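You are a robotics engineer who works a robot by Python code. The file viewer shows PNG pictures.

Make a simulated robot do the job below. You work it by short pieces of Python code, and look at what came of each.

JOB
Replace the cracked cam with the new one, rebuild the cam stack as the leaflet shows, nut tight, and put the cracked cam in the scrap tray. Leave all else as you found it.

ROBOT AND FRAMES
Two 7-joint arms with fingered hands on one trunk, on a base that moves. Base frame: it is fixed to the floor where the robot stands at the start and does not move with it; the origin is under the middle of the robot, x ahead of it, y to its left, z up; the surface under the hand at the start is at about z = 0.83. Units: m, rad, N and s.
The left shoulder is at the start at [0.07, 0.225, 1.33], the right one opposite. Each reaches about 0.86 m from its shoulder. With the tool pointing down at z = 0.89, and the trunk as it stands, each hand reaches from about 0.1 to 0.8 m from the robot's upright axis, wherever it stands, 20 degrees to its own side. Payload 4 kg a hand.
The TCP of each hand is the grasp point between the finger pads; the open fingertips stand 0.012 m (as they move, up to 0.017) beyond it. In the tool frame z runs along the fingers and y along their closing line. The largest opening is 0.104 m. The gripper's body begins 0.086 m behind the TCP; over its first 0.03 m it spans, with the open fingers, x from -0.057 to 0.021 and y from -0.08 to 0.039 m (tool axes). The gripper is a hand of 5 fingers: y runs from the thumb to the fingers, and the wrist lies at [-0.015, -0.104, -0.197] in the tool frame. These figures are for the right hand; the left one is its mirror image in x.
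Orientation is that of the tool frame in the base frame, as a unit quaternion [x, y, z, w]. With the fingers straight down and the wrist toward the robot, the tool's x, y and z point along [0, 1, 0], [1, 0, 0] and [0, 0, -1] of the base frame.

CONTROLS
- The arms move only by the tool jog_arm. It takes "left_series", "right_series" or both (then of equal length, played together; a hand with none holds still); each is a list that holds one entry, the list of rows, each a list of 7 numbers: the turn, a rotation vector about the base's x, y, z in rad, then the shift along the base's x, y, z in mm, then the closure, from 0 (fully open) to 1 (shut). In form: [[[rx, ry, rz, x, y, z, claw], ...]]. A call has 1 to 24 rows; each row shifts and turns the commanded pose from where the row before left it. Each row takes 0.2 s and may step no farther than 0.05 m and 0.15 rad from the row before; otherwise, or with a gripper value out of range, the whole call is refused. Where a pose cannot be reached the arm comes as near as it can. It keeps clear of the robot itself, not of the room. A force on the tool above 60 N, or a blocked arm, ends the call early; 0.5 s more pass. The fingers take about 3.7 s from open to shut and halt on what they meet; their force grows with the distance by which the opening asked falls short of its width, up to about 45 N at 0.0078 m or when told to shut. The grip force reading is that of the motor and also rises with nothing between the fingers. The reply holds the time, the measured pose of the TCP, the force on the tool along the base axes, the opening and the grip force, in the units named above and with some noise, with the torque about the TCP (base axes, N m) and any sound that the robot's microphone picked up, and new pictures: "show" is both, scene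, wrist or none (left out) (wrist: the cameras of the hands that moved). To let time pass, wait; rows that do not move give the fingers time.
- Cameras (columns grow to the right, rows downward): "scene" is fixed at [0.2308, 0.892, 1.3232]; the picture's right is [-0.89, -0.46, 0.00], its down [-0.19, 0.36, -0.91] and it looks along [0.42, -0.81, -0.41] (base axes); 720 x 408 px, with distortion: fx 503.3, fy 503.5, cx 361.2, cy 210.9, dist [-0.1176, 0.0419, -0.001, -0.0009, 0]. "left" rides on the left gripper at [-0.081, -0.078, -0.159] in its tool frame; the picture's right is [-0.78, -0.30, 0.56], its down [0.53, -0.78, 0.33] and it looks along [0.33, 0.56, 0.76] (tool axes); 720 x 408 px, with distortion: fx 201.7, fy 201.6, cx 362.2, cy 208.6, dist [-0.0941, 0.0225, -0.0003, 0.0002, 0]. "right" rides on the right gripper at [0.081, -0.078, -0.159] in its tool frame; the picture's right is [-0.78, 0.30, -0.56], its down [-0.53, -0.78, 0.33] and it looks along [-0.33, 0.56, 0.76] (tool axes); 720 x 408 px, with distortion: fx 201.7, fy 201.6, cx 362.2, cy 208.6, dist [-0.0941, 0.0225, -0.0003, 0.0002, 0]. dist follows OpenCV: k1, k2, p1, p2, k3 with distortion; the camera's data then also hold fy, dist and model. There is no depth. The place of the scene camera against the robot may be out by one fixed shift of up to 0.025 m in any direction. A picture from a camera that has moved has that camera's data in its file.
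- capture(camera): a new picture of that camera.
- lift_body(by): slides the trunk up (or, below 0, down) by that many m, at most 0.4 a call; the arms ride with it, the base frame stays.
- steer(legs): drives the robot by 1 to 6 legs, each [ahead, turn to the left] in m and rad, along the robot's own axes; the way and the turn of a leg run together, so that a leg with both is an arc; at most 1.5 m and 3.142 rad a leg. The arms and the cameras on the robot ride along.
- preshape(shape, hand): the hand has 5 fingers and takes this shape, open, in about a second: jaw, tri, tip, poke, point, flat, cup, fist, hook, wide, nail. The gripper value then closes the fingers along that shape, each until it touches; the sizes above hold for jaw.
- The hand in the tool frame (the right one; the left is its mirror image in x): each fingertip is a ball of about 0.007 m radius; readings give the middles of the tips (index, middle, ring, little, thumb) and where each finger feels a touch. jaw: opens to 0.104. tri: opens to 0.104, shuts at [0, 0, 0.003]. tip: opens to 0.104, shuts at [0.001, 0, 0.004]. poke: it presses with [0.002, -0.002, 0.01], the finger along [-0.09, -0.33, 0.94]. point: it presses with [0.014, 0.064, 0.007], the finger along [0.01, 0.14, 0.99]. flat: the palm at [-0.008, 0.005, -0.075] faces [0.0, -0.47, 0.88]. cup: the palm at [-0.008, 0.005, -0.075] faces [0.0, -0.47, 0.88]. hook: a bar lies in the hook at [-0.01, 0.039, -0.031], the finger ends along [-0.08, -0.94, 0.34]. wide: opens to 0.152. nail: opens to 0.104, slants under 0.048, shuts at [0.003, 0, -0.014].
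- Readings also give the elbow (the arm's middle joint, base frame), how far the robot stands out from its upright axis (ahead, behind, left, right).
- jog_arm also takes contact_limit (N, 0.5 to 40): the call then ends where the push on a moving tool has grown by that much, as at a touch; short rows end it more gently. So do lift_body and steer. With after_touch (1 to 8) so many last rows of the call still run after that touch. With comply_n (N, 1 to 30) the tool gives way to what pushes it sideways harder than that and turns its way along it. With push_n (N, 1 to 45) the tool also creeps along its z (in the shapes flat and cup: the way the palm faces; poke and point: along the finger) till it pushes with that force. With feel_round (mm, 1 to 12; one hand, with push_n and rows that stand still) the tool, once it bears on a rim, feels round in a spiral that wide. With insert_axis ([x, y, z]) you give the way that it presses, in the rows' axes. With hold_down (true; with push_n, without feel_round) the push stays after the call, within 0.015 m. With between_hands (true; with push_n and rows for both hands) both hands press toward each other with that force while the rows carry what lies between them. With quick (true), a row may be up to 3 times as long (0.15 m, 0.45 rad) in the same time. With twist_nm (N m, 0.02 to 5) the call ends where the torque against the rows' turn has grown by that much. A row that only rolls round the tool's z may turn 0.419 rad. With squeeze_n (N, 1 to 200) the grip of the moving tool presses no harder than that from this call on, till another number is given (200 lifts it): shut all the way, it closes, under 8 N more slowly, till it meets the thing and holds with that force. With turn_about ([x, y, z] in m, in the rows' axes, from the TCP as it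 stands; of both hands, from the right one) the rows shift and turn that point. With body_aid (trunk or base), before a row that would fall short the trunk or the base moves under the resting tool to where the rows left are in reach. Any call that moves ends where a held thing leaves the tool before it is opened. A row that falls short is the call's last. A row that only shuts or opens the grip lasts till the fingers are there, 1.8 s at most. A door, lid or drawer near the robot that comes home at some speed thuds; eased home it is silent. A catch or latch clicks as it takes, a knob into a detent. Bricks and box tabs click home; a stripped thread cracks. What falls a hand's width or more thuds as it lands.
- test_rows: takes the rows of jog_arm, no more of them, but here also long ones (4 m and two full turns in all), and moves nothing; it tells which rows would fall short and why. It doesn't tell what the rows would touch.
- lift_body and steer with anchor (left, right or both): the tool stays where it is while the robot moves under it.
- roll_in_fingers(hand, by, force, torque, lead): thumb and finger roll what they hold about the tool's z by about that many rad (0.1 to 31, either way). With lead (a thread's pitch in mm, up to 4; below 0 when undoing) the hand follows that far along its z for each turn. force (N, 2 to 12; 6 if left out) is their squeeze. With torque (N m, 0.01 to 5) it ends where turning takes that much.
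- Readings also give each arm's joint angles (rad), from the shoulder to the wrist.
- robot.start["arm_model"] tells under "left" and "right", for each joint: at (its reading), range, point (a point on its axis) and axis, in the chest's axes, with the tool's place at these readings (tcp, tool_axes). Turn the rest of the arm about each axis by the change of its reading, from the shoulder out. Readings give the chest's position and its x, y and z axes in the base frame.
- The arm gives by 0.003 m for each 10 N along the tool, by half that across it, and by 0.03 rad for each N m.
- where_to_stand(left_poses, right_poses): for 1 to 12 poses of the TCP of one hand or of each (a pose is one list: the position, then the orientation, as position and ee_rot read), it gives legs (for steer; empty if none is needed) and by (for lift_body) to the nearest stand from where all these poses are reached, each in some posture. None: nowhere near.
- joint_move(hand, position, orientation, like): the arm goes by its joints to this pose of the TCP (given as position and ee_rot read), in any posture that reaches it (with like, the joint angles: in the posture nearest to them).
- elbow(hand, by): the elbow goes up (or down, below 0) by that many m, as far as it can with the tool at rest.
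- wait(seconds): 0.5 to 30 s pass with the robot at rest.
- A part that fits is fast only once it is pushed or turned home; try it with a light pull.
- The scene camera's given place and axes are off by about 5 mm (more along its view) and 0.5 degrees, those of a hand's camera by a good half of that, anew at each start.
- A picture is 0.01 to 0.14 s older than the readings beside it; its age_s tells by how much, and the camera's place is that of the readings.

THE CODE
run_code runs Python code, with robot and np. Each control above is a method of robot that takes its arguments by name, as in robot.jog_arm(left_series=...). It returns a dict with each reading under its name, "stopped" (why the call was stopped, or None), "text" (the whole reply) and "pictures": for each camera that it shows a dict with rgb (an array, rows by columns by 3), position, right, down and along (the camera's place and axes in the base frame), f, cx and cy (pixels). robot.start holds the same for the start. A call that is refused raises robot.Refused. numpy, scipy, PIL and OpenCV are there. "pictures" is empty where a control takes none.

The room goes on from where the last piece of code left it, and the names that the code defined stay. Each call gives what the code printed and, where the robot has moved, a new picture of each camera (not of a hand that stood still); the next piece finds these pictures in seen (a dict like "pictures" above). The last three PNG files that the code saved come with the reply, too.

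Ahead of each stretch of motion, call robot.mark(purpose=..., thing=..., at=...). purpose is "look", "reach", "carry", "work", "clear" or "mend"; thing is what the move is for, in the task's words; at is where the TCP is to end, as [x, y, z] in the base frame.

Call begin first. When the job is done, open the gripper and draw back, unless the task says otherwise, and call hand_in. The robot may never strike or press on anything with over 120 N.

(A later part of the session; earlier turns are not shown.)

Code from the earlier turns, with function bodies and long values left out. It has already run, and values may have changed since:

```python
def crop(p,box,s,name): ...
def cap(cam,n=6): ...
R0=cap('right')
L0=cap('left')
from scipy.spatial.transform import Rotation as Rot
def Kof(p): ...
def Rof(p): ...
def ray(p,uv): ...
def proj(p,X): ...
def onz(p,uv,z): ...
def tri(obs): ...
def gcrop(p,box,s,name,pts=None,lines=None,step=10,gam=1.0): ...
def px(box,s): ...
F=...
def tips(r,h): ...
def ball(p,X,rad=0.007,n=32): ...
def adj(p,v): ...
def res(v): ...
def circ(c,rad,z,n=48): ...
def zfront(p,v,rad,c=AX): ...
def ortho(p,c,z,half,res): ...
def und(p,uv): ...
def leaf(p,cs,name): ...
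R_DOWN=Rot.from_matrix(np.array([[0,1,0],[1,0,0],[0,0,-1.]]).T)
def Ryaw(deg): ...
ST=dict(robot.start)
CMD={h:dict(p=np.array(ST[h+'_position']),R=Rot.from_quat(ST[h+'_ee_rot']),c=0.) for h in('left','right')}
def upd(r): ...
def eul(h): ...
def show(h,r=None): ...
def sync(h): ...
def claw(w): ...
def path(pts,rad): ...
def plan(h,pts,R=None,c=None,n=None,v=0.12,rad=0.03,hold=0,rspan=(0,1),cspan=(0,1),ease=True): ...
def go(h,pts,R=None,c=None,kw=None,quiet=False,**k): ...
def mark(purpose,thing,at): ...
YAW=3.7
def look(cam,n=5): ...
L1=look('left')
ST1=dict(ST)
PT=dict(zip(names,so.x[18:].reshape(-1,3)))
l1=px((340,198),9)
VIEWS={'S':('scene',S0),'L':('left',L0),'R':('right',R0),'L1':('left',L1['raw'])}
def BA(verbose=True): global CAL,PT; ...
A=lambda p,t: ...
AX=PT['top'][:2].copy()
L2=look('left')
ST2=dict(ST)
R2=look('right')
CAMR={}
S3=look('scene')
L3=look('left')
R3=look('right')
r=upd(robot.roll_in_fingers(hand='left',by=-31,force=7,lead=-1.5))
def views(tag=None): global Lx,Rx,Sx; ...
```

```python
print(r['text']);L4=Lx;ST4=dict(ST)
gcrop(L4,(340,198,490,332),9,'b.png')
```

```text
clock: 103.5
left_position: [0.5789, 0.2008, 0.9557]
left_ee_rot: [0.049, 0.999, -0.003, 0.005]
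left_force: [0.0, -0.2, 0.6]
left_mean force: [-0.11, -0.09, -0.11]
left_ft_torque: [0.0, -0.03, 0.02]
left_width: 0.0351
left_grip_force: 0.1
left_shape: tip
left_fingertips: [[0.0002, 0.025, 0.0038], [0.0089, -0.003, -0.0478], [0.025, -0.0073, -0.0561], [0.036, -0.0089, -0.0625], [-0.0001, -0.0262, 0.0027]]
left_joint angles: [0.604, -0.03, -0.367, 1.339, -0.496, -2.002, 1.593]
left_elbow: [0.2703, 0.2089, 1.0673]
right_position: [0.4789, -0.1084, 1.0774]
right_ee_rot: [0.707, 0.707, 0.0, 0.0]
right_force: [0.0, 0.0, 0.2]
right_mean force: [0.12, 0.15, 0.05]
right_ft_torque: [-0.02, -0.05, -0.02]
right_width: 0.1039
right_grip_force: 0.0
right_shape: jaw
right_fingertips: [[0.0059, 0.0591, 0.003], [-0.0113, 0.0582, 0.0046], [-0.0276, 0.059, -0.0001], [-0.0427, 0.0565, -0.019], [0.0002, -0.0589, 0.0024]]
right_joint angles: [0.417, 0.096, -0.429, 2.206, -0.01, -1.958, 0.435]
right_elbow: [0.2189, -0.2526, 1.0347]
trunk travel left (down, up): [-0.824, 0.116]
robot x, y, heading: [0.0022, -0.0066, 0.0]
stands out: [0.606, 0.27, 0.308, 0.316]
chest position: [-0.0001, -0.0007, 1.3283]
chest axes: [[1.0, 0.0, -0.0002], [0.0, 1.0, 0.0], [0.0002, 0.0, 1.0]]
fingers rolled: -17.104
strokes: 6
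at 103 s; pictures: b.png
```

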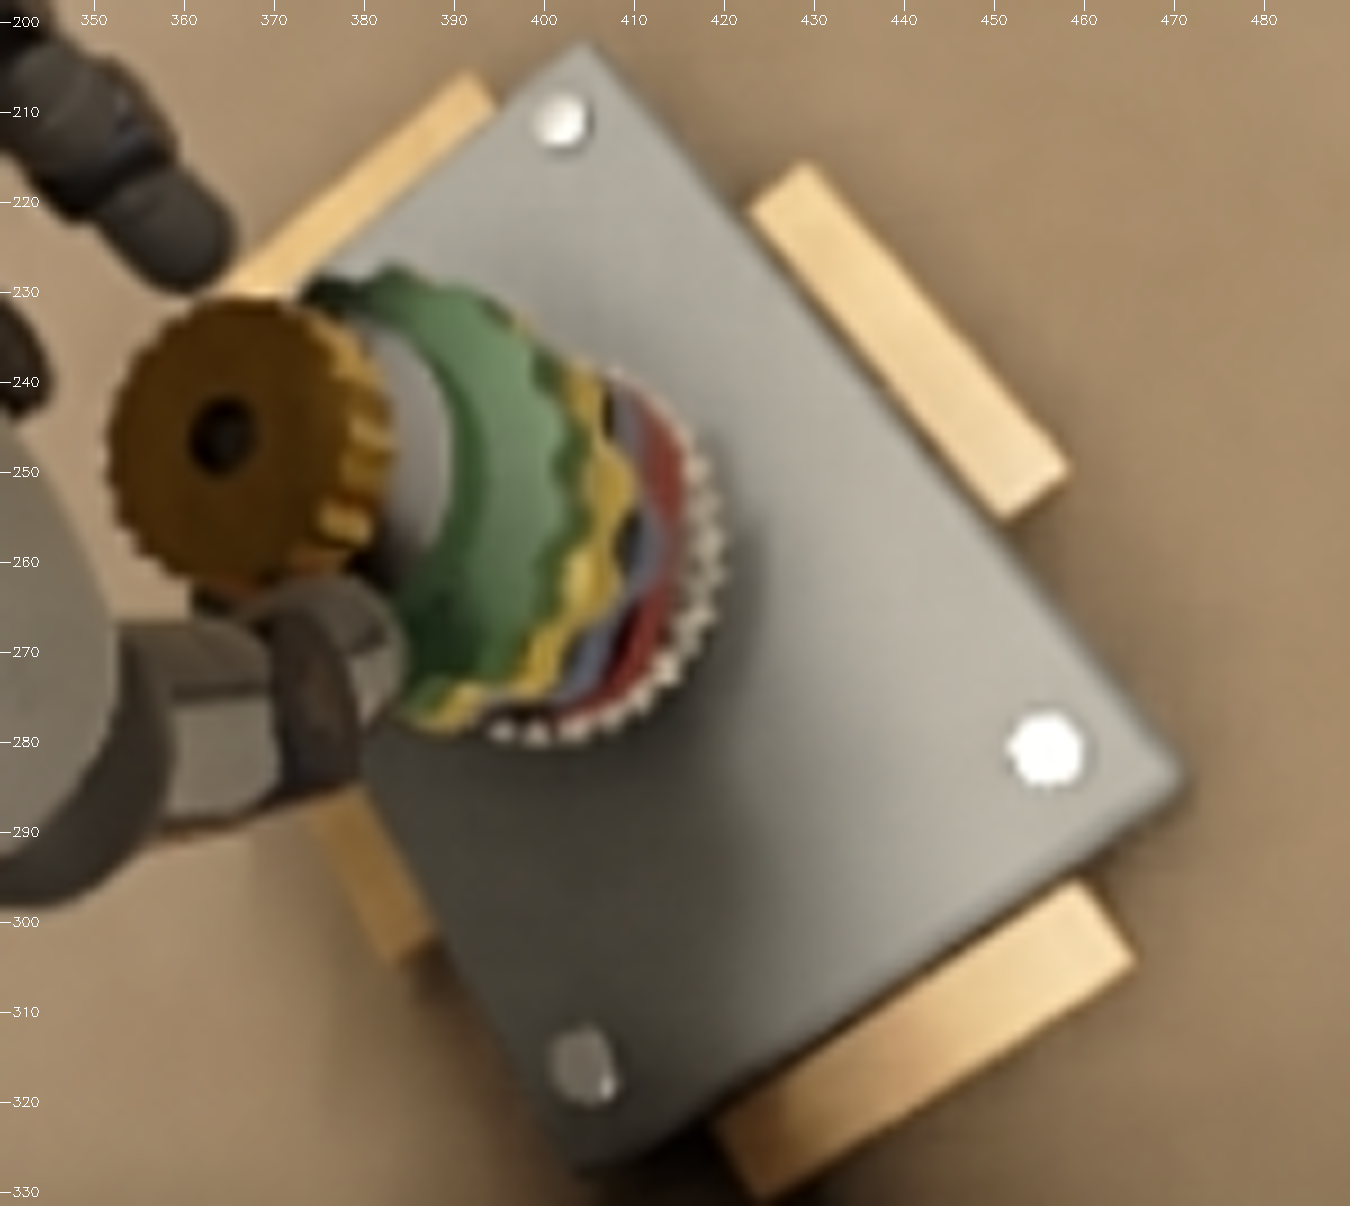

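```python
VIEWS['L4']=('left',L4['raw'])
for k,uv in dict(sFL=l1(561,120),sNR=l1(585,1064),sFR=l1(1046,749),cFL=l1(584,38),cNR=l1(578,1178),cFR=l1(1190,778)).items(): F[k]['L4']=uv
VIEWS['L3']=('left',L3['raw'])
for k,uv in dict(top=l1(231,437),sNL=l1(348,961),sNR=l1(1083,611),sFR=l1(803,137),cNL=l1(328,1062),cNR=l1(1216,657),cFR=l1(836,47)).items(): F[k]['L3']=uv
mark('work','nut',[*AX,0.962])
r=upd(robot.roll_in_fingers(hand='left',by=-31,force=7,lead=-1.5));show('left',r);print(r['text'][-300:])
views()
```

```text
t 118.6 left p [0.5777, 0.1991, 0.9586] ypr [84.61 -0.91 -0.16] F [-0.1, -0.7, -1.9] T [0.01, -0.03, 0.02] w 0.0217 g 7.0 stop it has come off its thread and is still held
   tips [[0.0003, 0.0193, 0.0045], [0.0081, -0.002, -0.057], [0.0251, -0.0051, -0.0659], [0.0372, -0.0069, -0.0704], [0.0001, -0.02, 0.003]] {'left_touch': [[0.0001, 0.0141, 0.0045], None, None, None, [0.0, -0.0142, 0.0032]], 'fingers rolled': -3.142, 'strokes': 2}
-0.824, 0.116]
robot x, y, heading: [0.0022, -0.0066, 0.0]
stands out: [0.605, 0.27, 0.308, 0.316]
chest position: [-0.0001, -0.0008, 1.3281]
chest axes: [[1.0, 0.0, -0.0002], [0.0, 1.0, 0.0], [0.0002, 0.0, 1.0]]
fingers rolled: -3.142
strokes: 2
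stopped: it has come off its thread and is still held
at 119 s; pictures: scene, left, a.png, b.png, c.png
```

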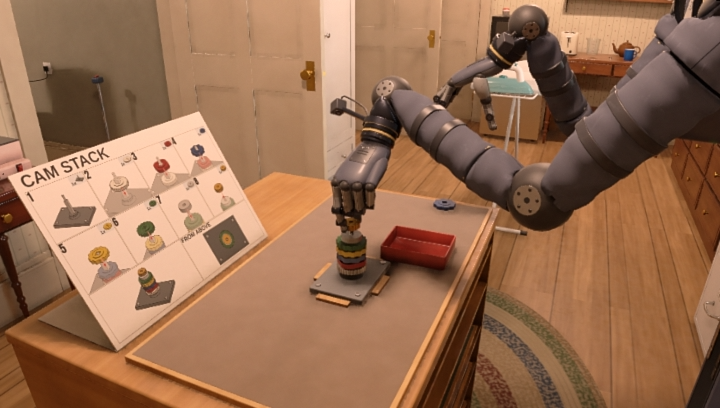

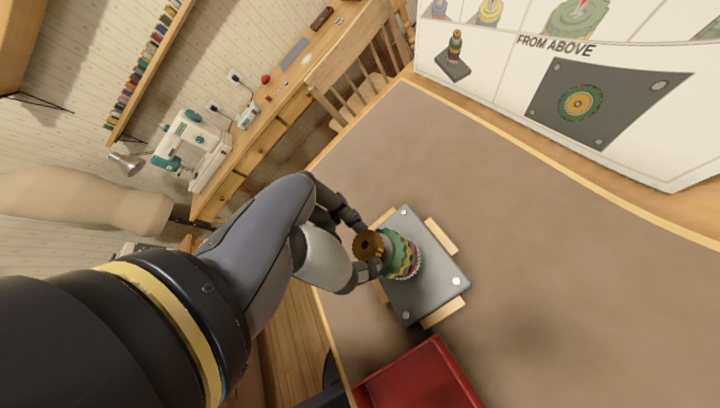

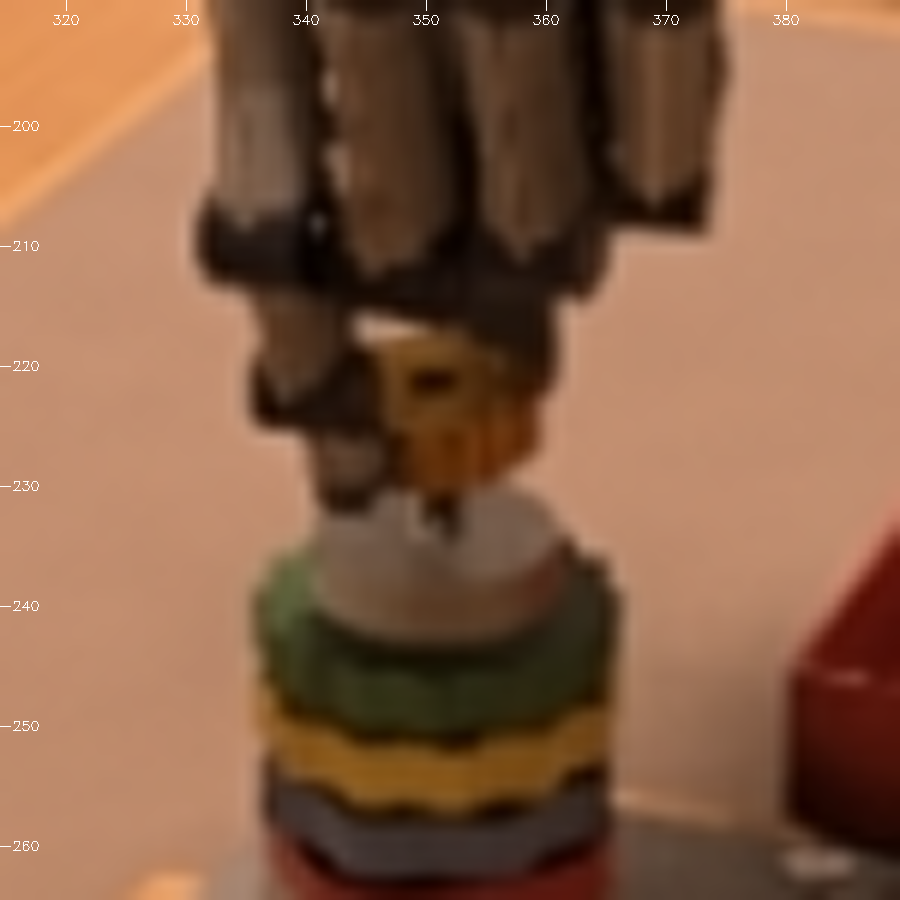

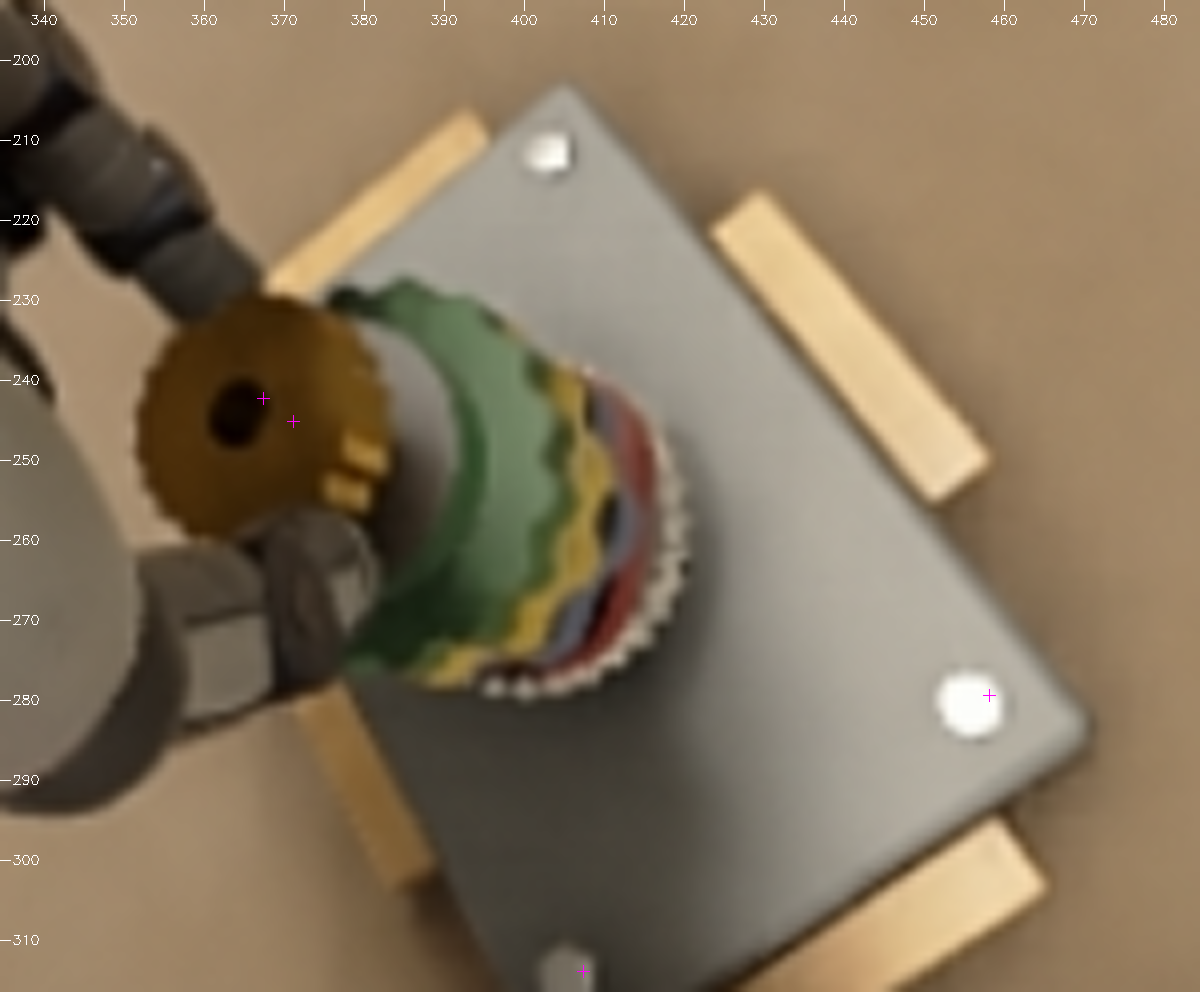

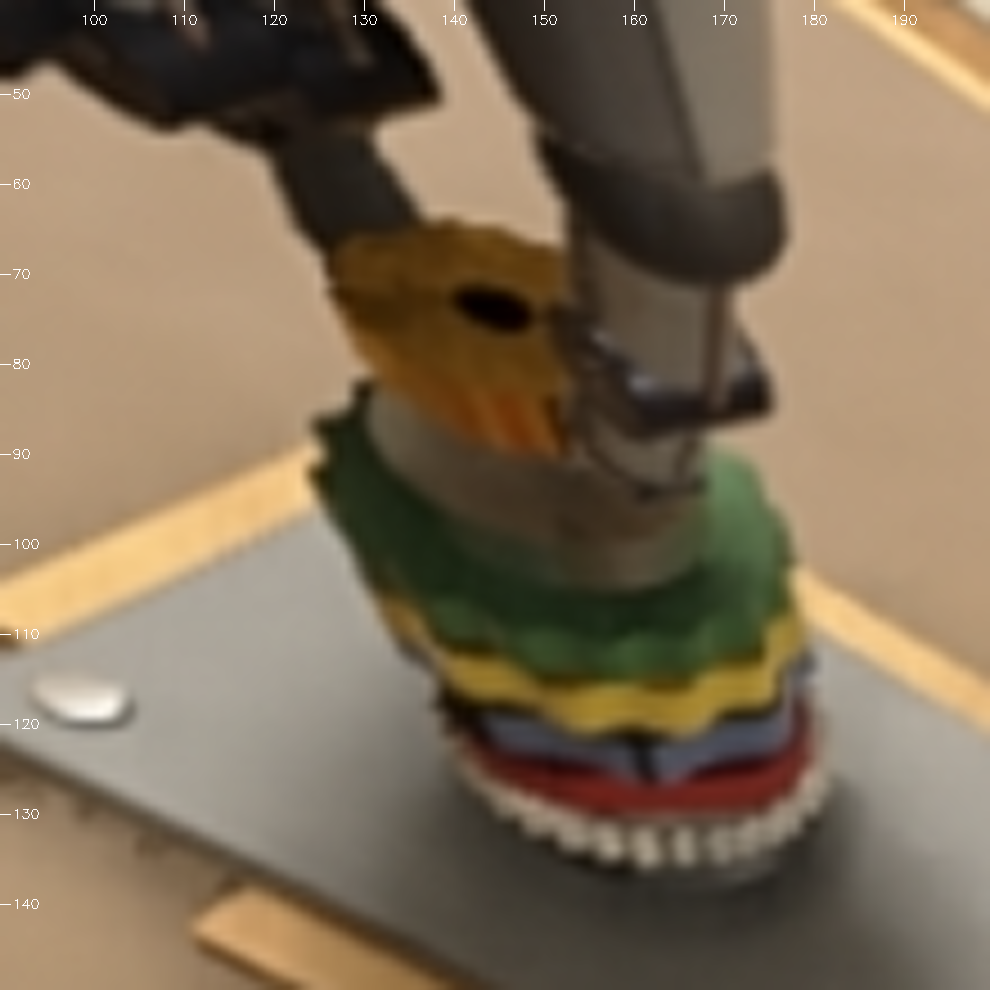

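```python
sync('left');CMD['left']['c']=1.0
PARK=dict(nut=np.array([0.52,0.415]),spacer=np.array([0.61,0.42]),green=np.array([0.515,0.335]),yellow=np.array([0.615,0.34]))
p0=CMD['left']['p'];q=PARK['nut']
mark('carry','nut',[*q,0.856])
r=go('left',[[p0[0],p0[1],1.005],[*q,0.96],[*q,0.872]],Ryaw(YAW),1.0,rad=[0.03,0.07],n=22,rspan=(0.07,0.9),kw=dict(squeeze_n=7))
Sx=look('scene');Lx=look('left')
def around(p,X,half,s,name,**k):
    u,v=proj(p,X)[0];x0=int(np.clip(u-half,0,720-2*half));y0=int(np.clip(v-half,0,408-2*half))
    gcrop(p,(x0,y0,x0+2*half,y0+2*half),s,name,**k);return px((x0,y0),s)
fa=around(Sx,ST['left_position'],45,10,'a.png');fb=around(Lx,ST['left_position'],45,10,'b.png');fc=around(Sx,[*AX,.93],35,14,'c.png')
```

```text
t 123.5 left p [0.5214, 0.4166, 0.8733] ypr [ 3.56  0.24 -0.09] F [0.6, 0.9, -1.0] T [0.01, -0.01, -0.01] w 0.0223 g 7.4 stop None
   tips [[0.0004, 0.0198, 0.0041], [0.0081, -0.002, -0.057], [0.0251, -0.0051, -0.0659], [0.0372, -0.0069, -0.0704], [0.0001, -0.02, 0.003]] {'left_touch': [[-0.0004, 0.015, 0.0041], None, None, None, [-0.0009, -0.0139, 0.0024]], "left joints allow a turn about the tool's z of": [2.094, -3.142]}
at 123 s; pictures: scene, left, a.png, b.png, c.png
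```

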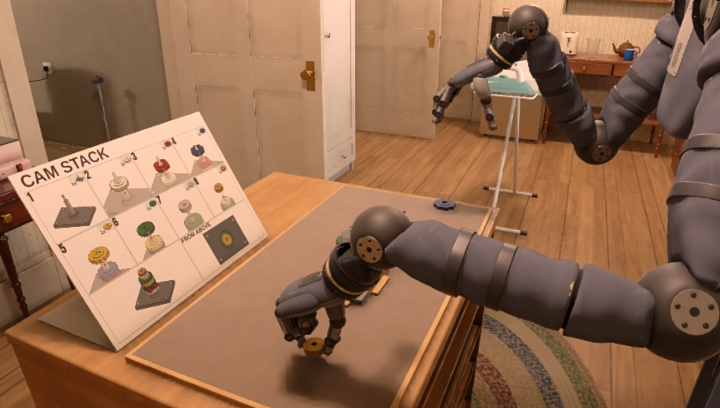

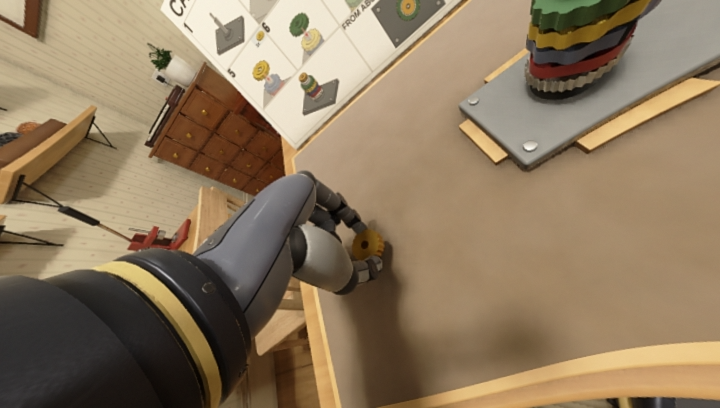

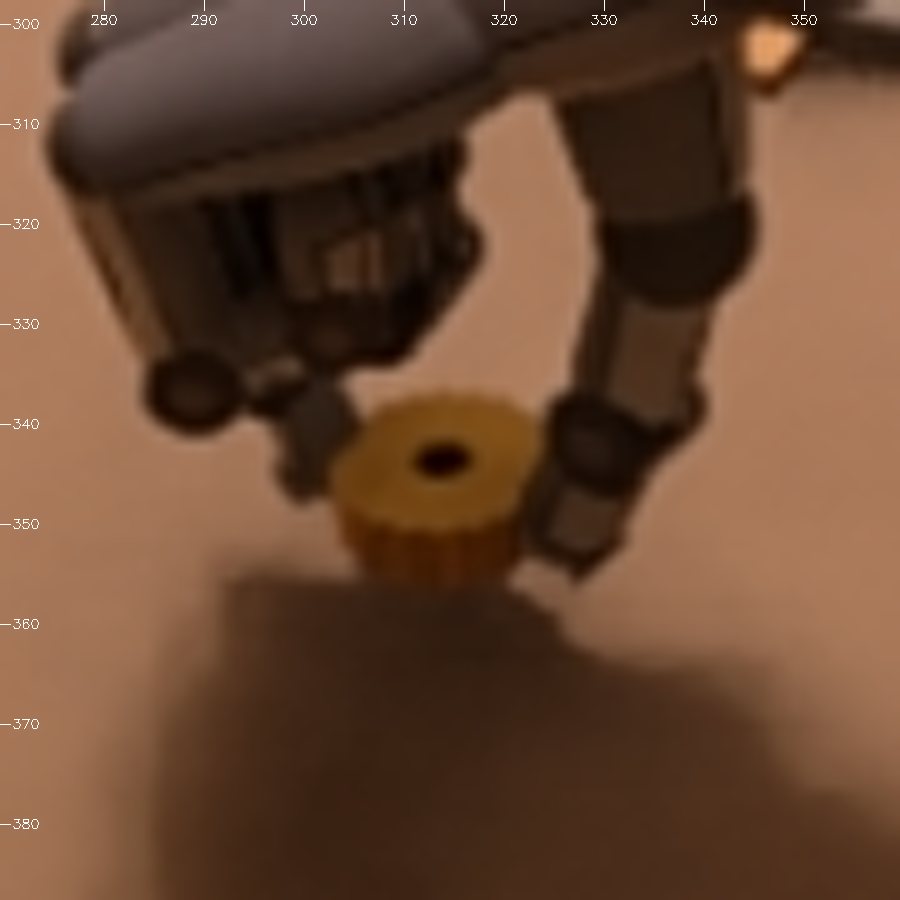

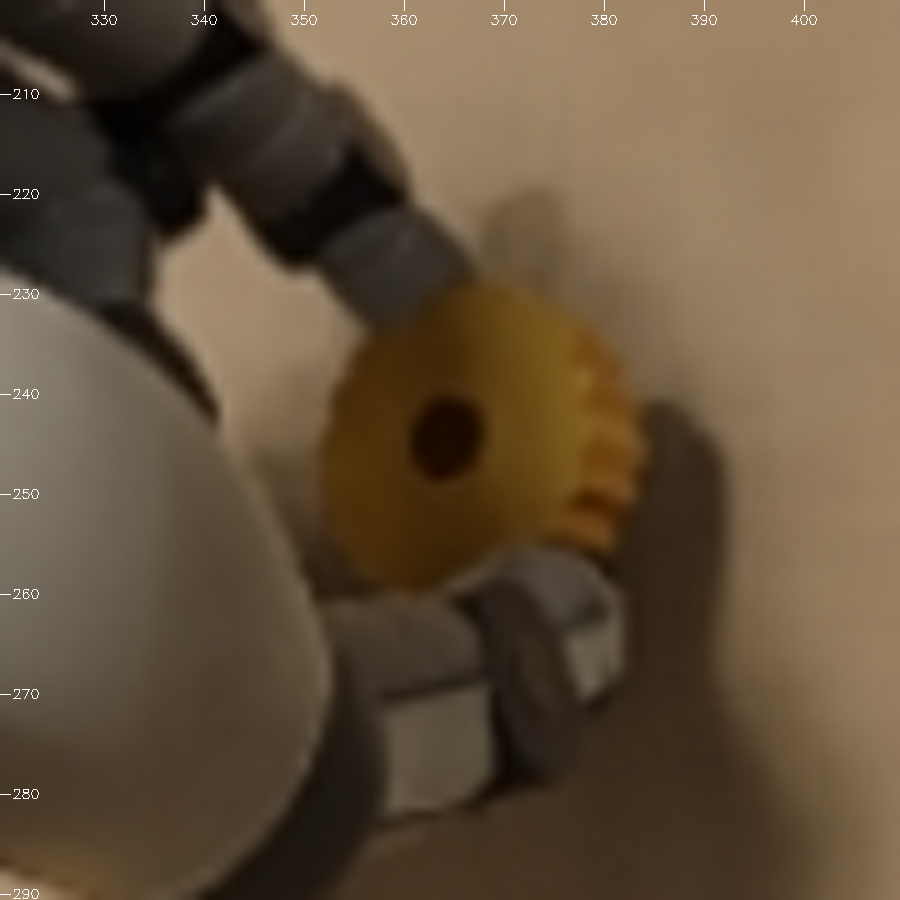

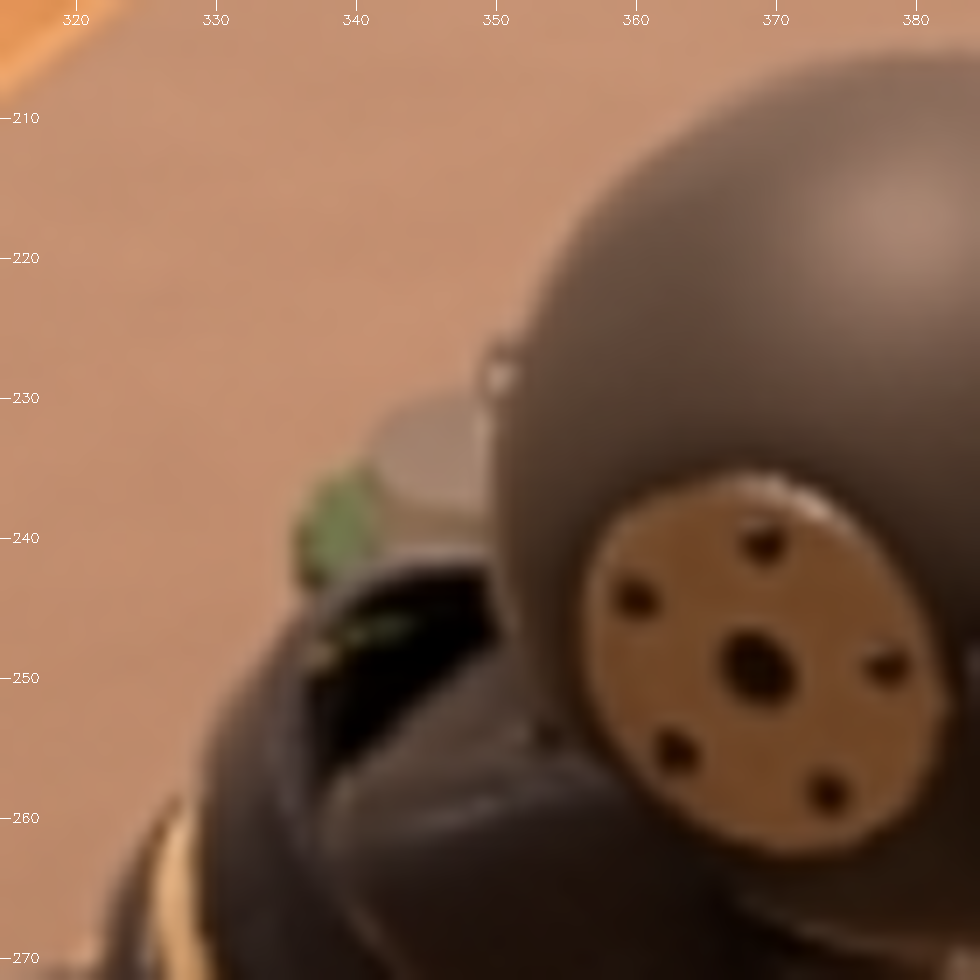

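```python
def down(h,z,lim=2.5,step=0.002,**kw):
    p=CMD[h]['p'];n=int(np.clip(np.ceil(abs(p[2]-z)/step),1,24))
    return go(h,[[p[0],p[1],z]],n=n,ease=False,kw=dict(contact_limit=lim,**kw))
L5=Lx
r=down('left',0.846)
Sx=look('scene');Lx=look('left')
fa=around(Sx,ST['left_position'],45,10,'a.png');fb=around(Lx,ST['left_position'],45,10,'b.png')
gcrop(L5,(450,0,670,175),6,'c.png',pts=np.array([PT[k] for k in PT if k!='new']))
```

```text
t 126.5 left p [0.5203, 0.416, 0.8555] ypr [ 3.56  0.24 -0.09] F [0.2, 0.4, 0.8] T [-0.03, -0.01, -0.01] w 0.0229 g 7.0 stop stopped in row 13 (left hand): the force on the tool changed by as much as was asked; the commanded pose now lies on the row's line, as far along as the tool got
   tips [[0.0004, 0.0198, 0.0041], [0.0081, -0.002, -0.057], [0.0251, -0.0051, -0.0659], [0.0372, -0.0069, -0.0704], [0.0015, -0.0203, 0.003]] {'left_touch': [[0.0011, 0.0147, 0.0037], None, None, None, [0.0001, -0.0147, 0.0031]], "left joints allow a turn about the tool's z of": [1.92, -2.967], 'stopped in row 13 (left hand)': "the force on the tool changed by as much as was asked; the commanded pose now lies on the row's line, as far along as the tool got"}
at 127 s; pictures: scene, left, a.png, b.png, c.png
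```

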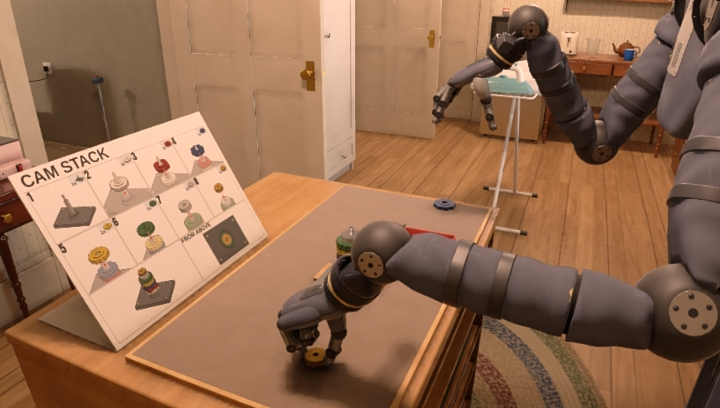

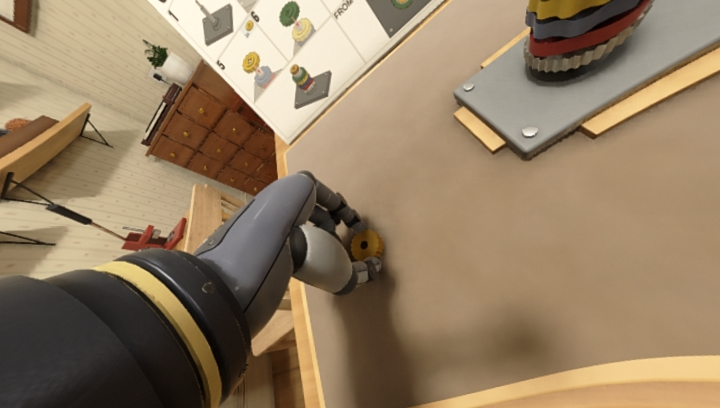

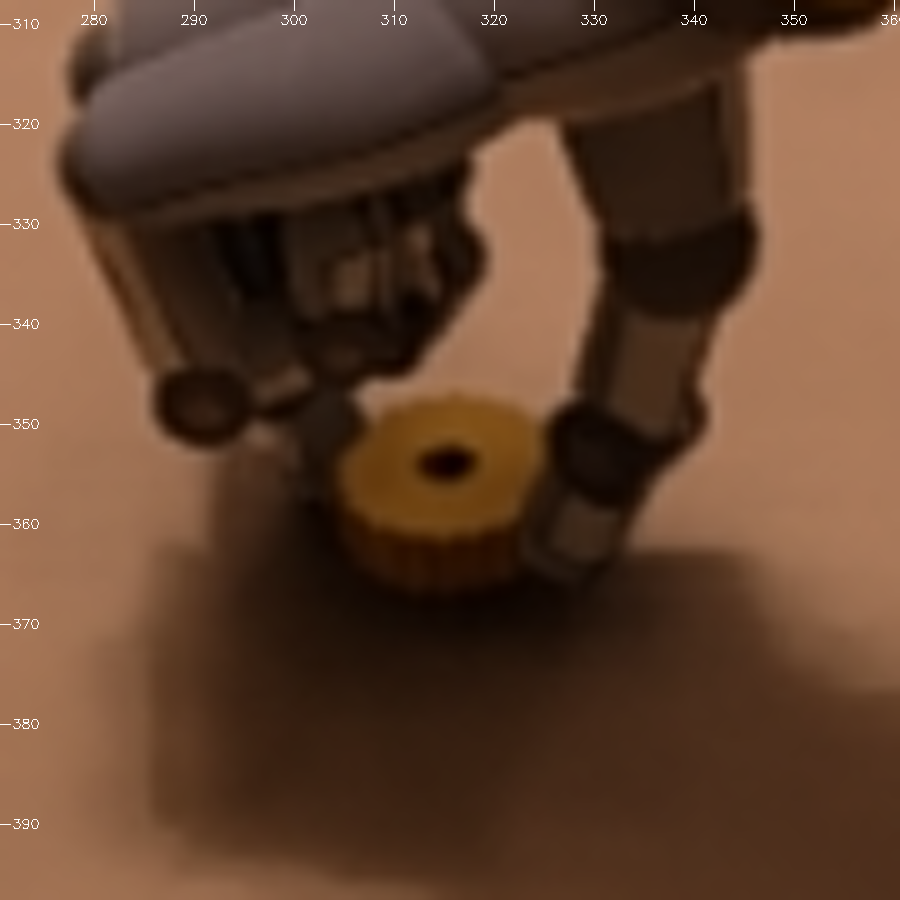

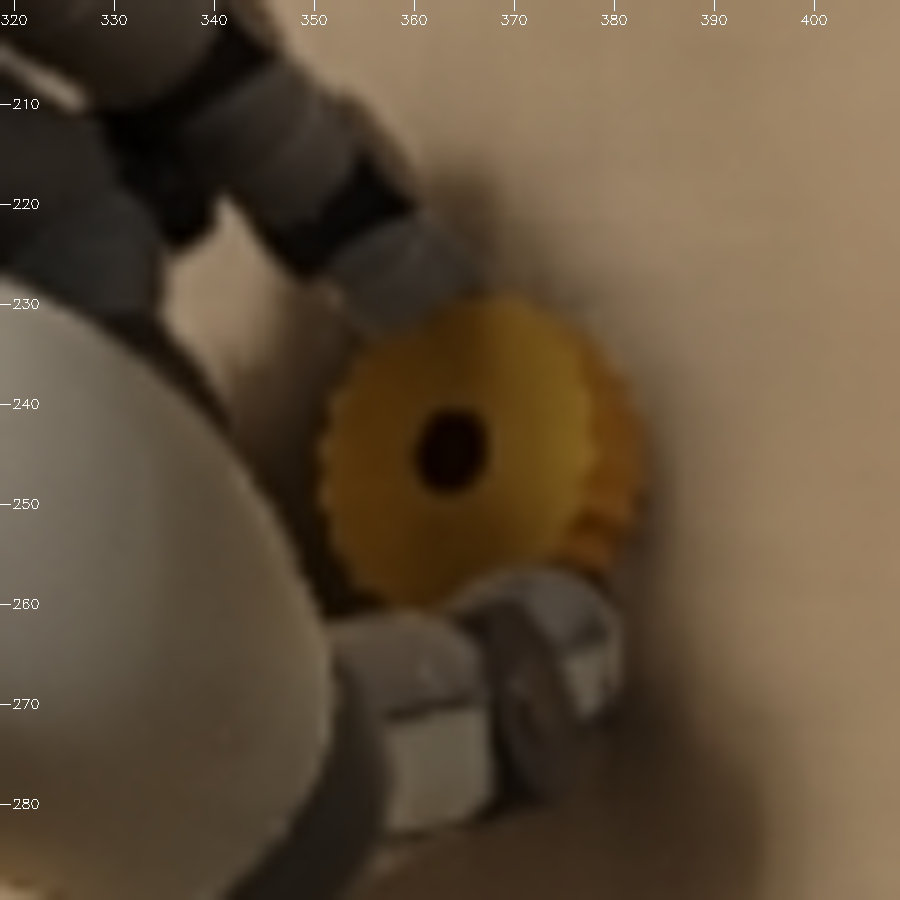

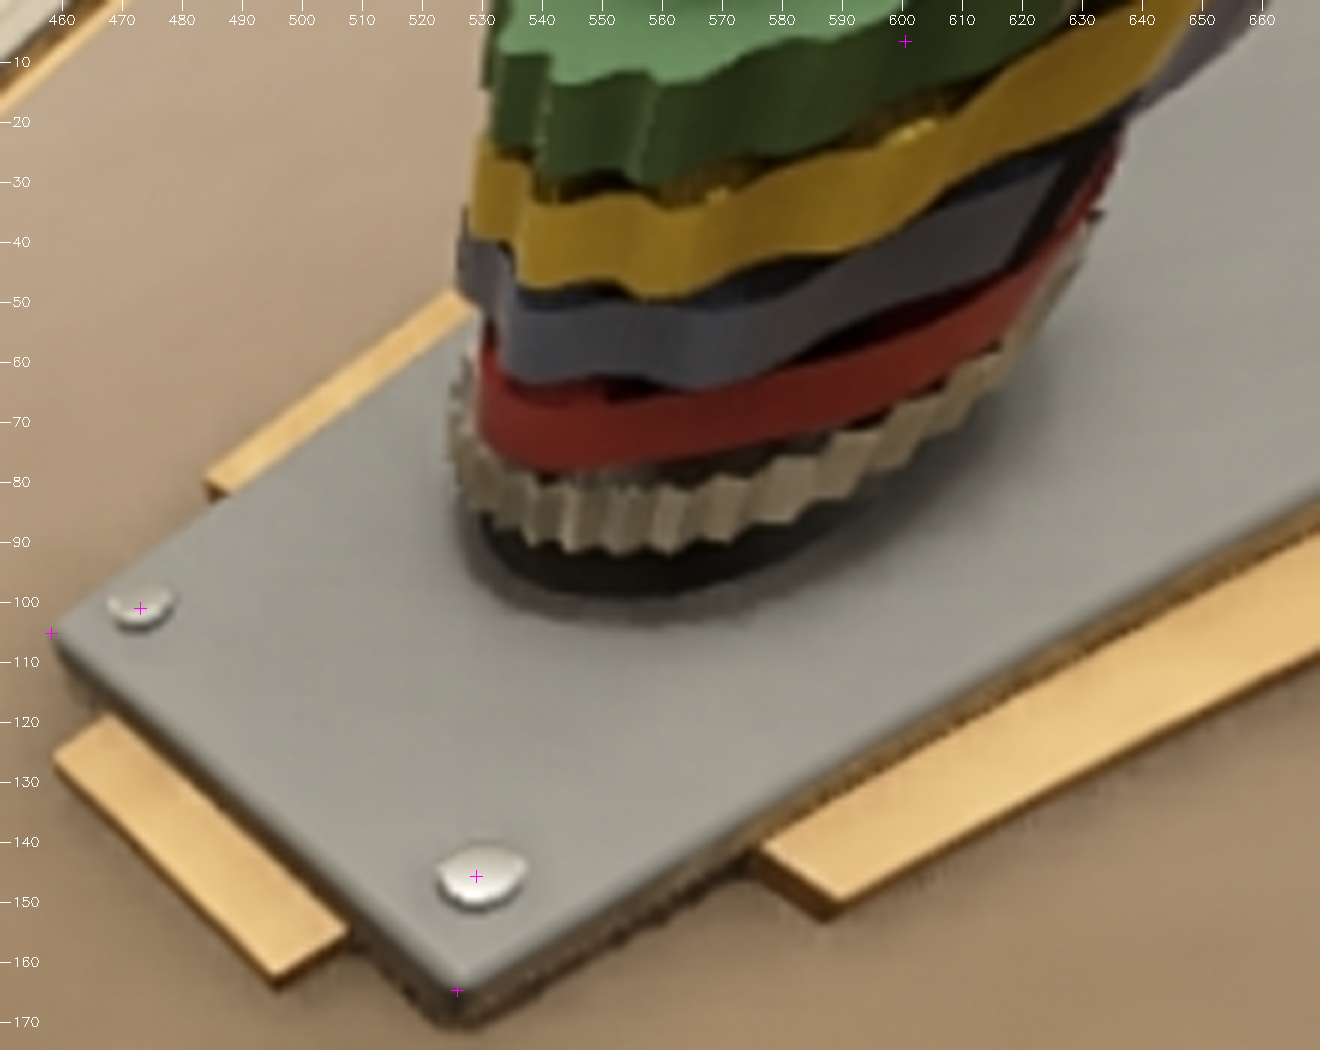

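```python
VIEWS['L5']=('left',L5['raw']);l5=px((450,0),6)
for k,uv in dict(sFL=l5(140,605),sNL=l5(481,873),cFL=l5(52,635),cNL=l5(458,987)).items(): F[k]['L5']=uv
SET={'nut':dict(p=np.array(ST['left_position']),L=Lx,S=Sx)}
def grip(h,c,n=1,**kw):
    r=upd(robot.jog_arm(**{h+'_series':[[[0,0,0,0,0,0,c]]*n]},**kw));CMD[h]['c']=c;show(h,r);return r
mark('clear','nut',CMD['left']['p'])
r=grip('left',claw(0.044))
p0=CMD['left']['p']
mark('reach','spacer',[*AX,0.939])
r=go('left',[[p0[0],p0[1],0.96],[*AX,1.01],[AX[0]-.0005,AX[1],0.939]],Ryaw(YAW),claw(0.052),rad=[0.08,0.04],n=18,hold=2,cspan=(.2,.6))
views()
```

```text
t 128.2 left p [0.5192, 0.4164, 0.8546] ypr [ 3.56  0.24 -0.09] F [-0.5, 0.7, 0.0] T [-0.01, -0.03, 0.01] w 0.0432 g 0.0 stop None
   tips [[0.0001, 0.0297, 0.0039], [0.0086, -0.0044, -0.0482], [0.0255, -0.0075, -0.0556], [0.037, -0.0076, -0.0632], [0.0, -0.0306, 0.0027]] {'left_mean force': [-0.02, 0.01, 0.28], "left joints allow a turn about the tool's z of": [1.92, -2.967]}
t 132.4 left p [0.5764, 0.198, 0.9394] ypr [ 3.49 -0.08  0.08] F [0.3, 0.0, 0.5] T [0.01, -0.02, 0.02] w 0.0511 g 0.1 stop None
   tips [[0.0009, 0.0329, 0.0044], [0.0086, -0.0027, -0.048], [0.0247, -0.0075, -0.0551], [0.0355, -0.0089, -0.0616], [0.0008, -0.0335, 0.0031]] {'left_mean force': [0.15, 0.0, 0.51], "left joints allow a turn about the tool's z of": [2.967, -1.745]}
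at 132 s; pictures: scene, left, a.png, b.png, c.png
```

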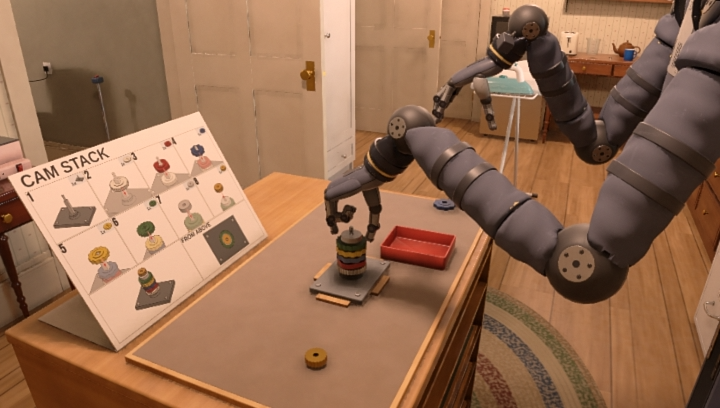

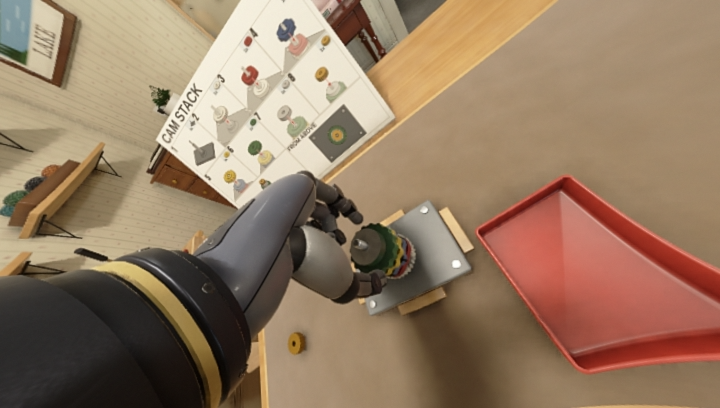

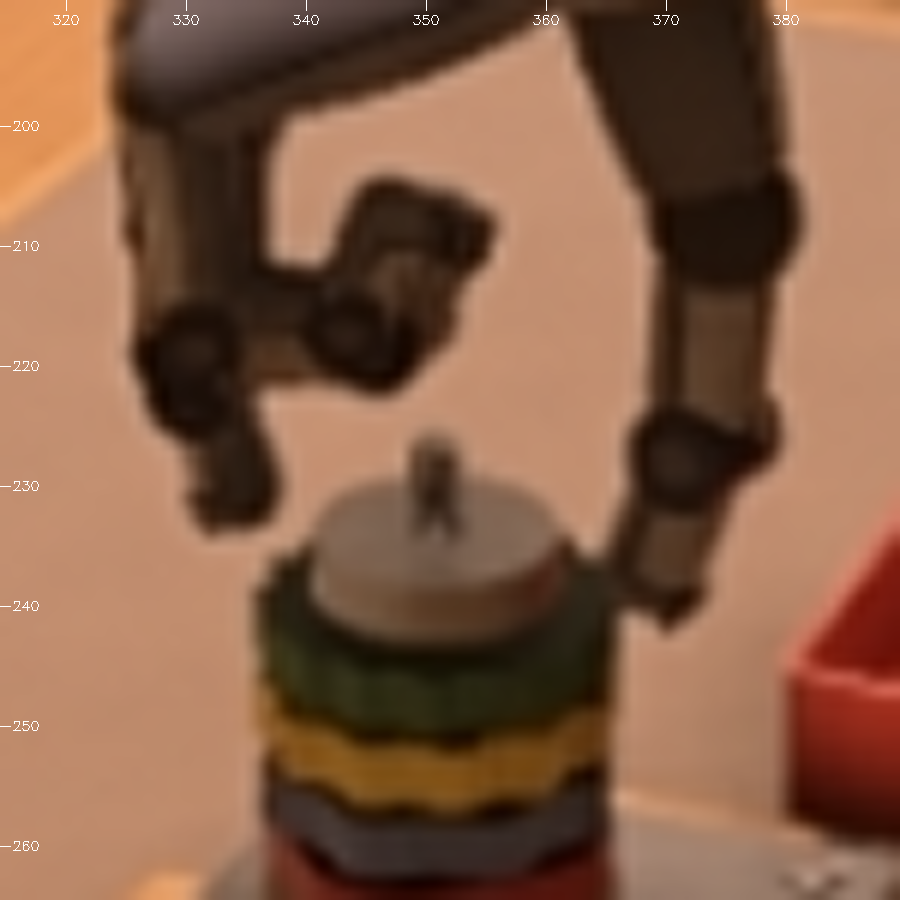

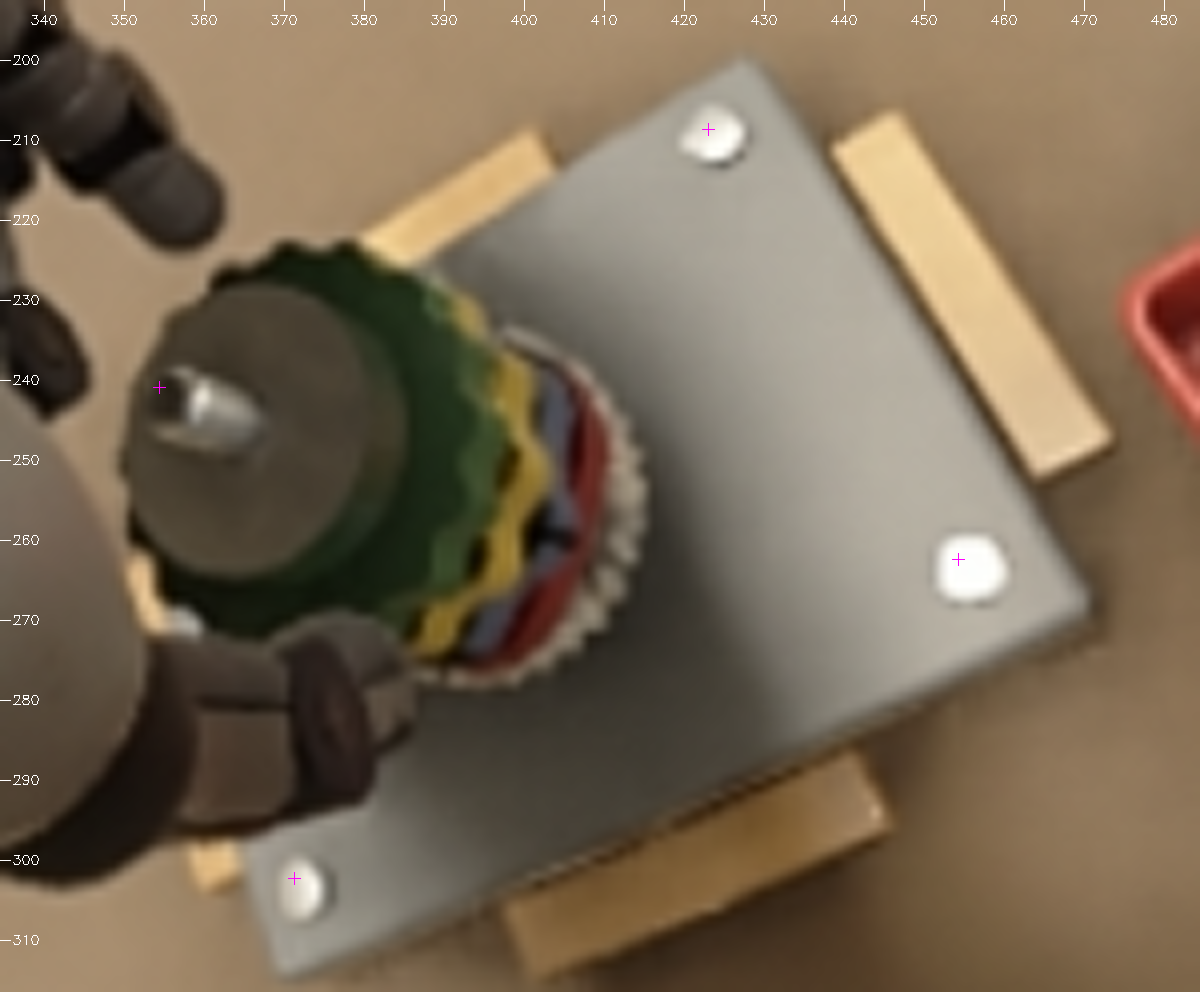

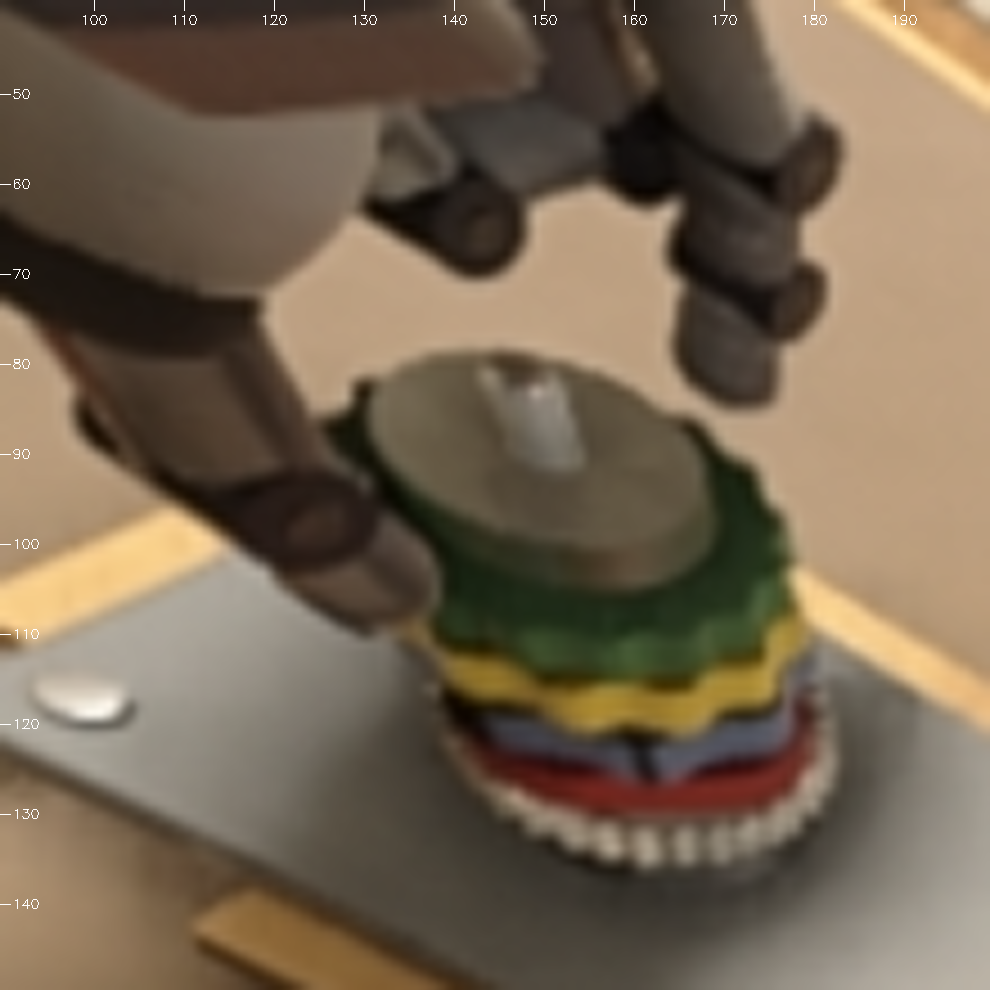

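```python
lv=px((335,193),8);VIEWS['L6']=('left',Lx['raw'])
for k,uv in dict(sNL=lv(300,889),sNR=lv(971,569),sFR=lv(713,132),cNL=lv(281,981),cNR=lv(1092,609),cFR=lv(746,53)).items(): F[k]['L6']=uv
r=grip('left',1.0,n=2,squeeze_n=9)
views()
```

```text
t 134.3 left p [0.5766, 0.1977, 0.939] ypr [ 3.49 -0.08  0.08] F [-0.4, 0.0, 0.2] T [0.01, 0.0, -0.01] w 0.0309 g 8.9 stop None
   tips [[0.0003, 0.0199, 0.0036], [0.0089, -0.0029, -0.0541], [0.0242, -0.0082, -0.0621], [0.0362, -0.0079, -0.0679], [0.0004, -0.0237, 0.0032]] {'left_mean force': [0.06, -0.12, 0.26], 'left_touch': [[0.0012, 0.0173, 0.0029], None, None, None, [0.0022, -0.0183, 0.0036]], "left joints allow a turn about the tool's z of": [2.967, -1.745]}
at 134 s; pictures: scene, left, a.png, b.png, c.png
```

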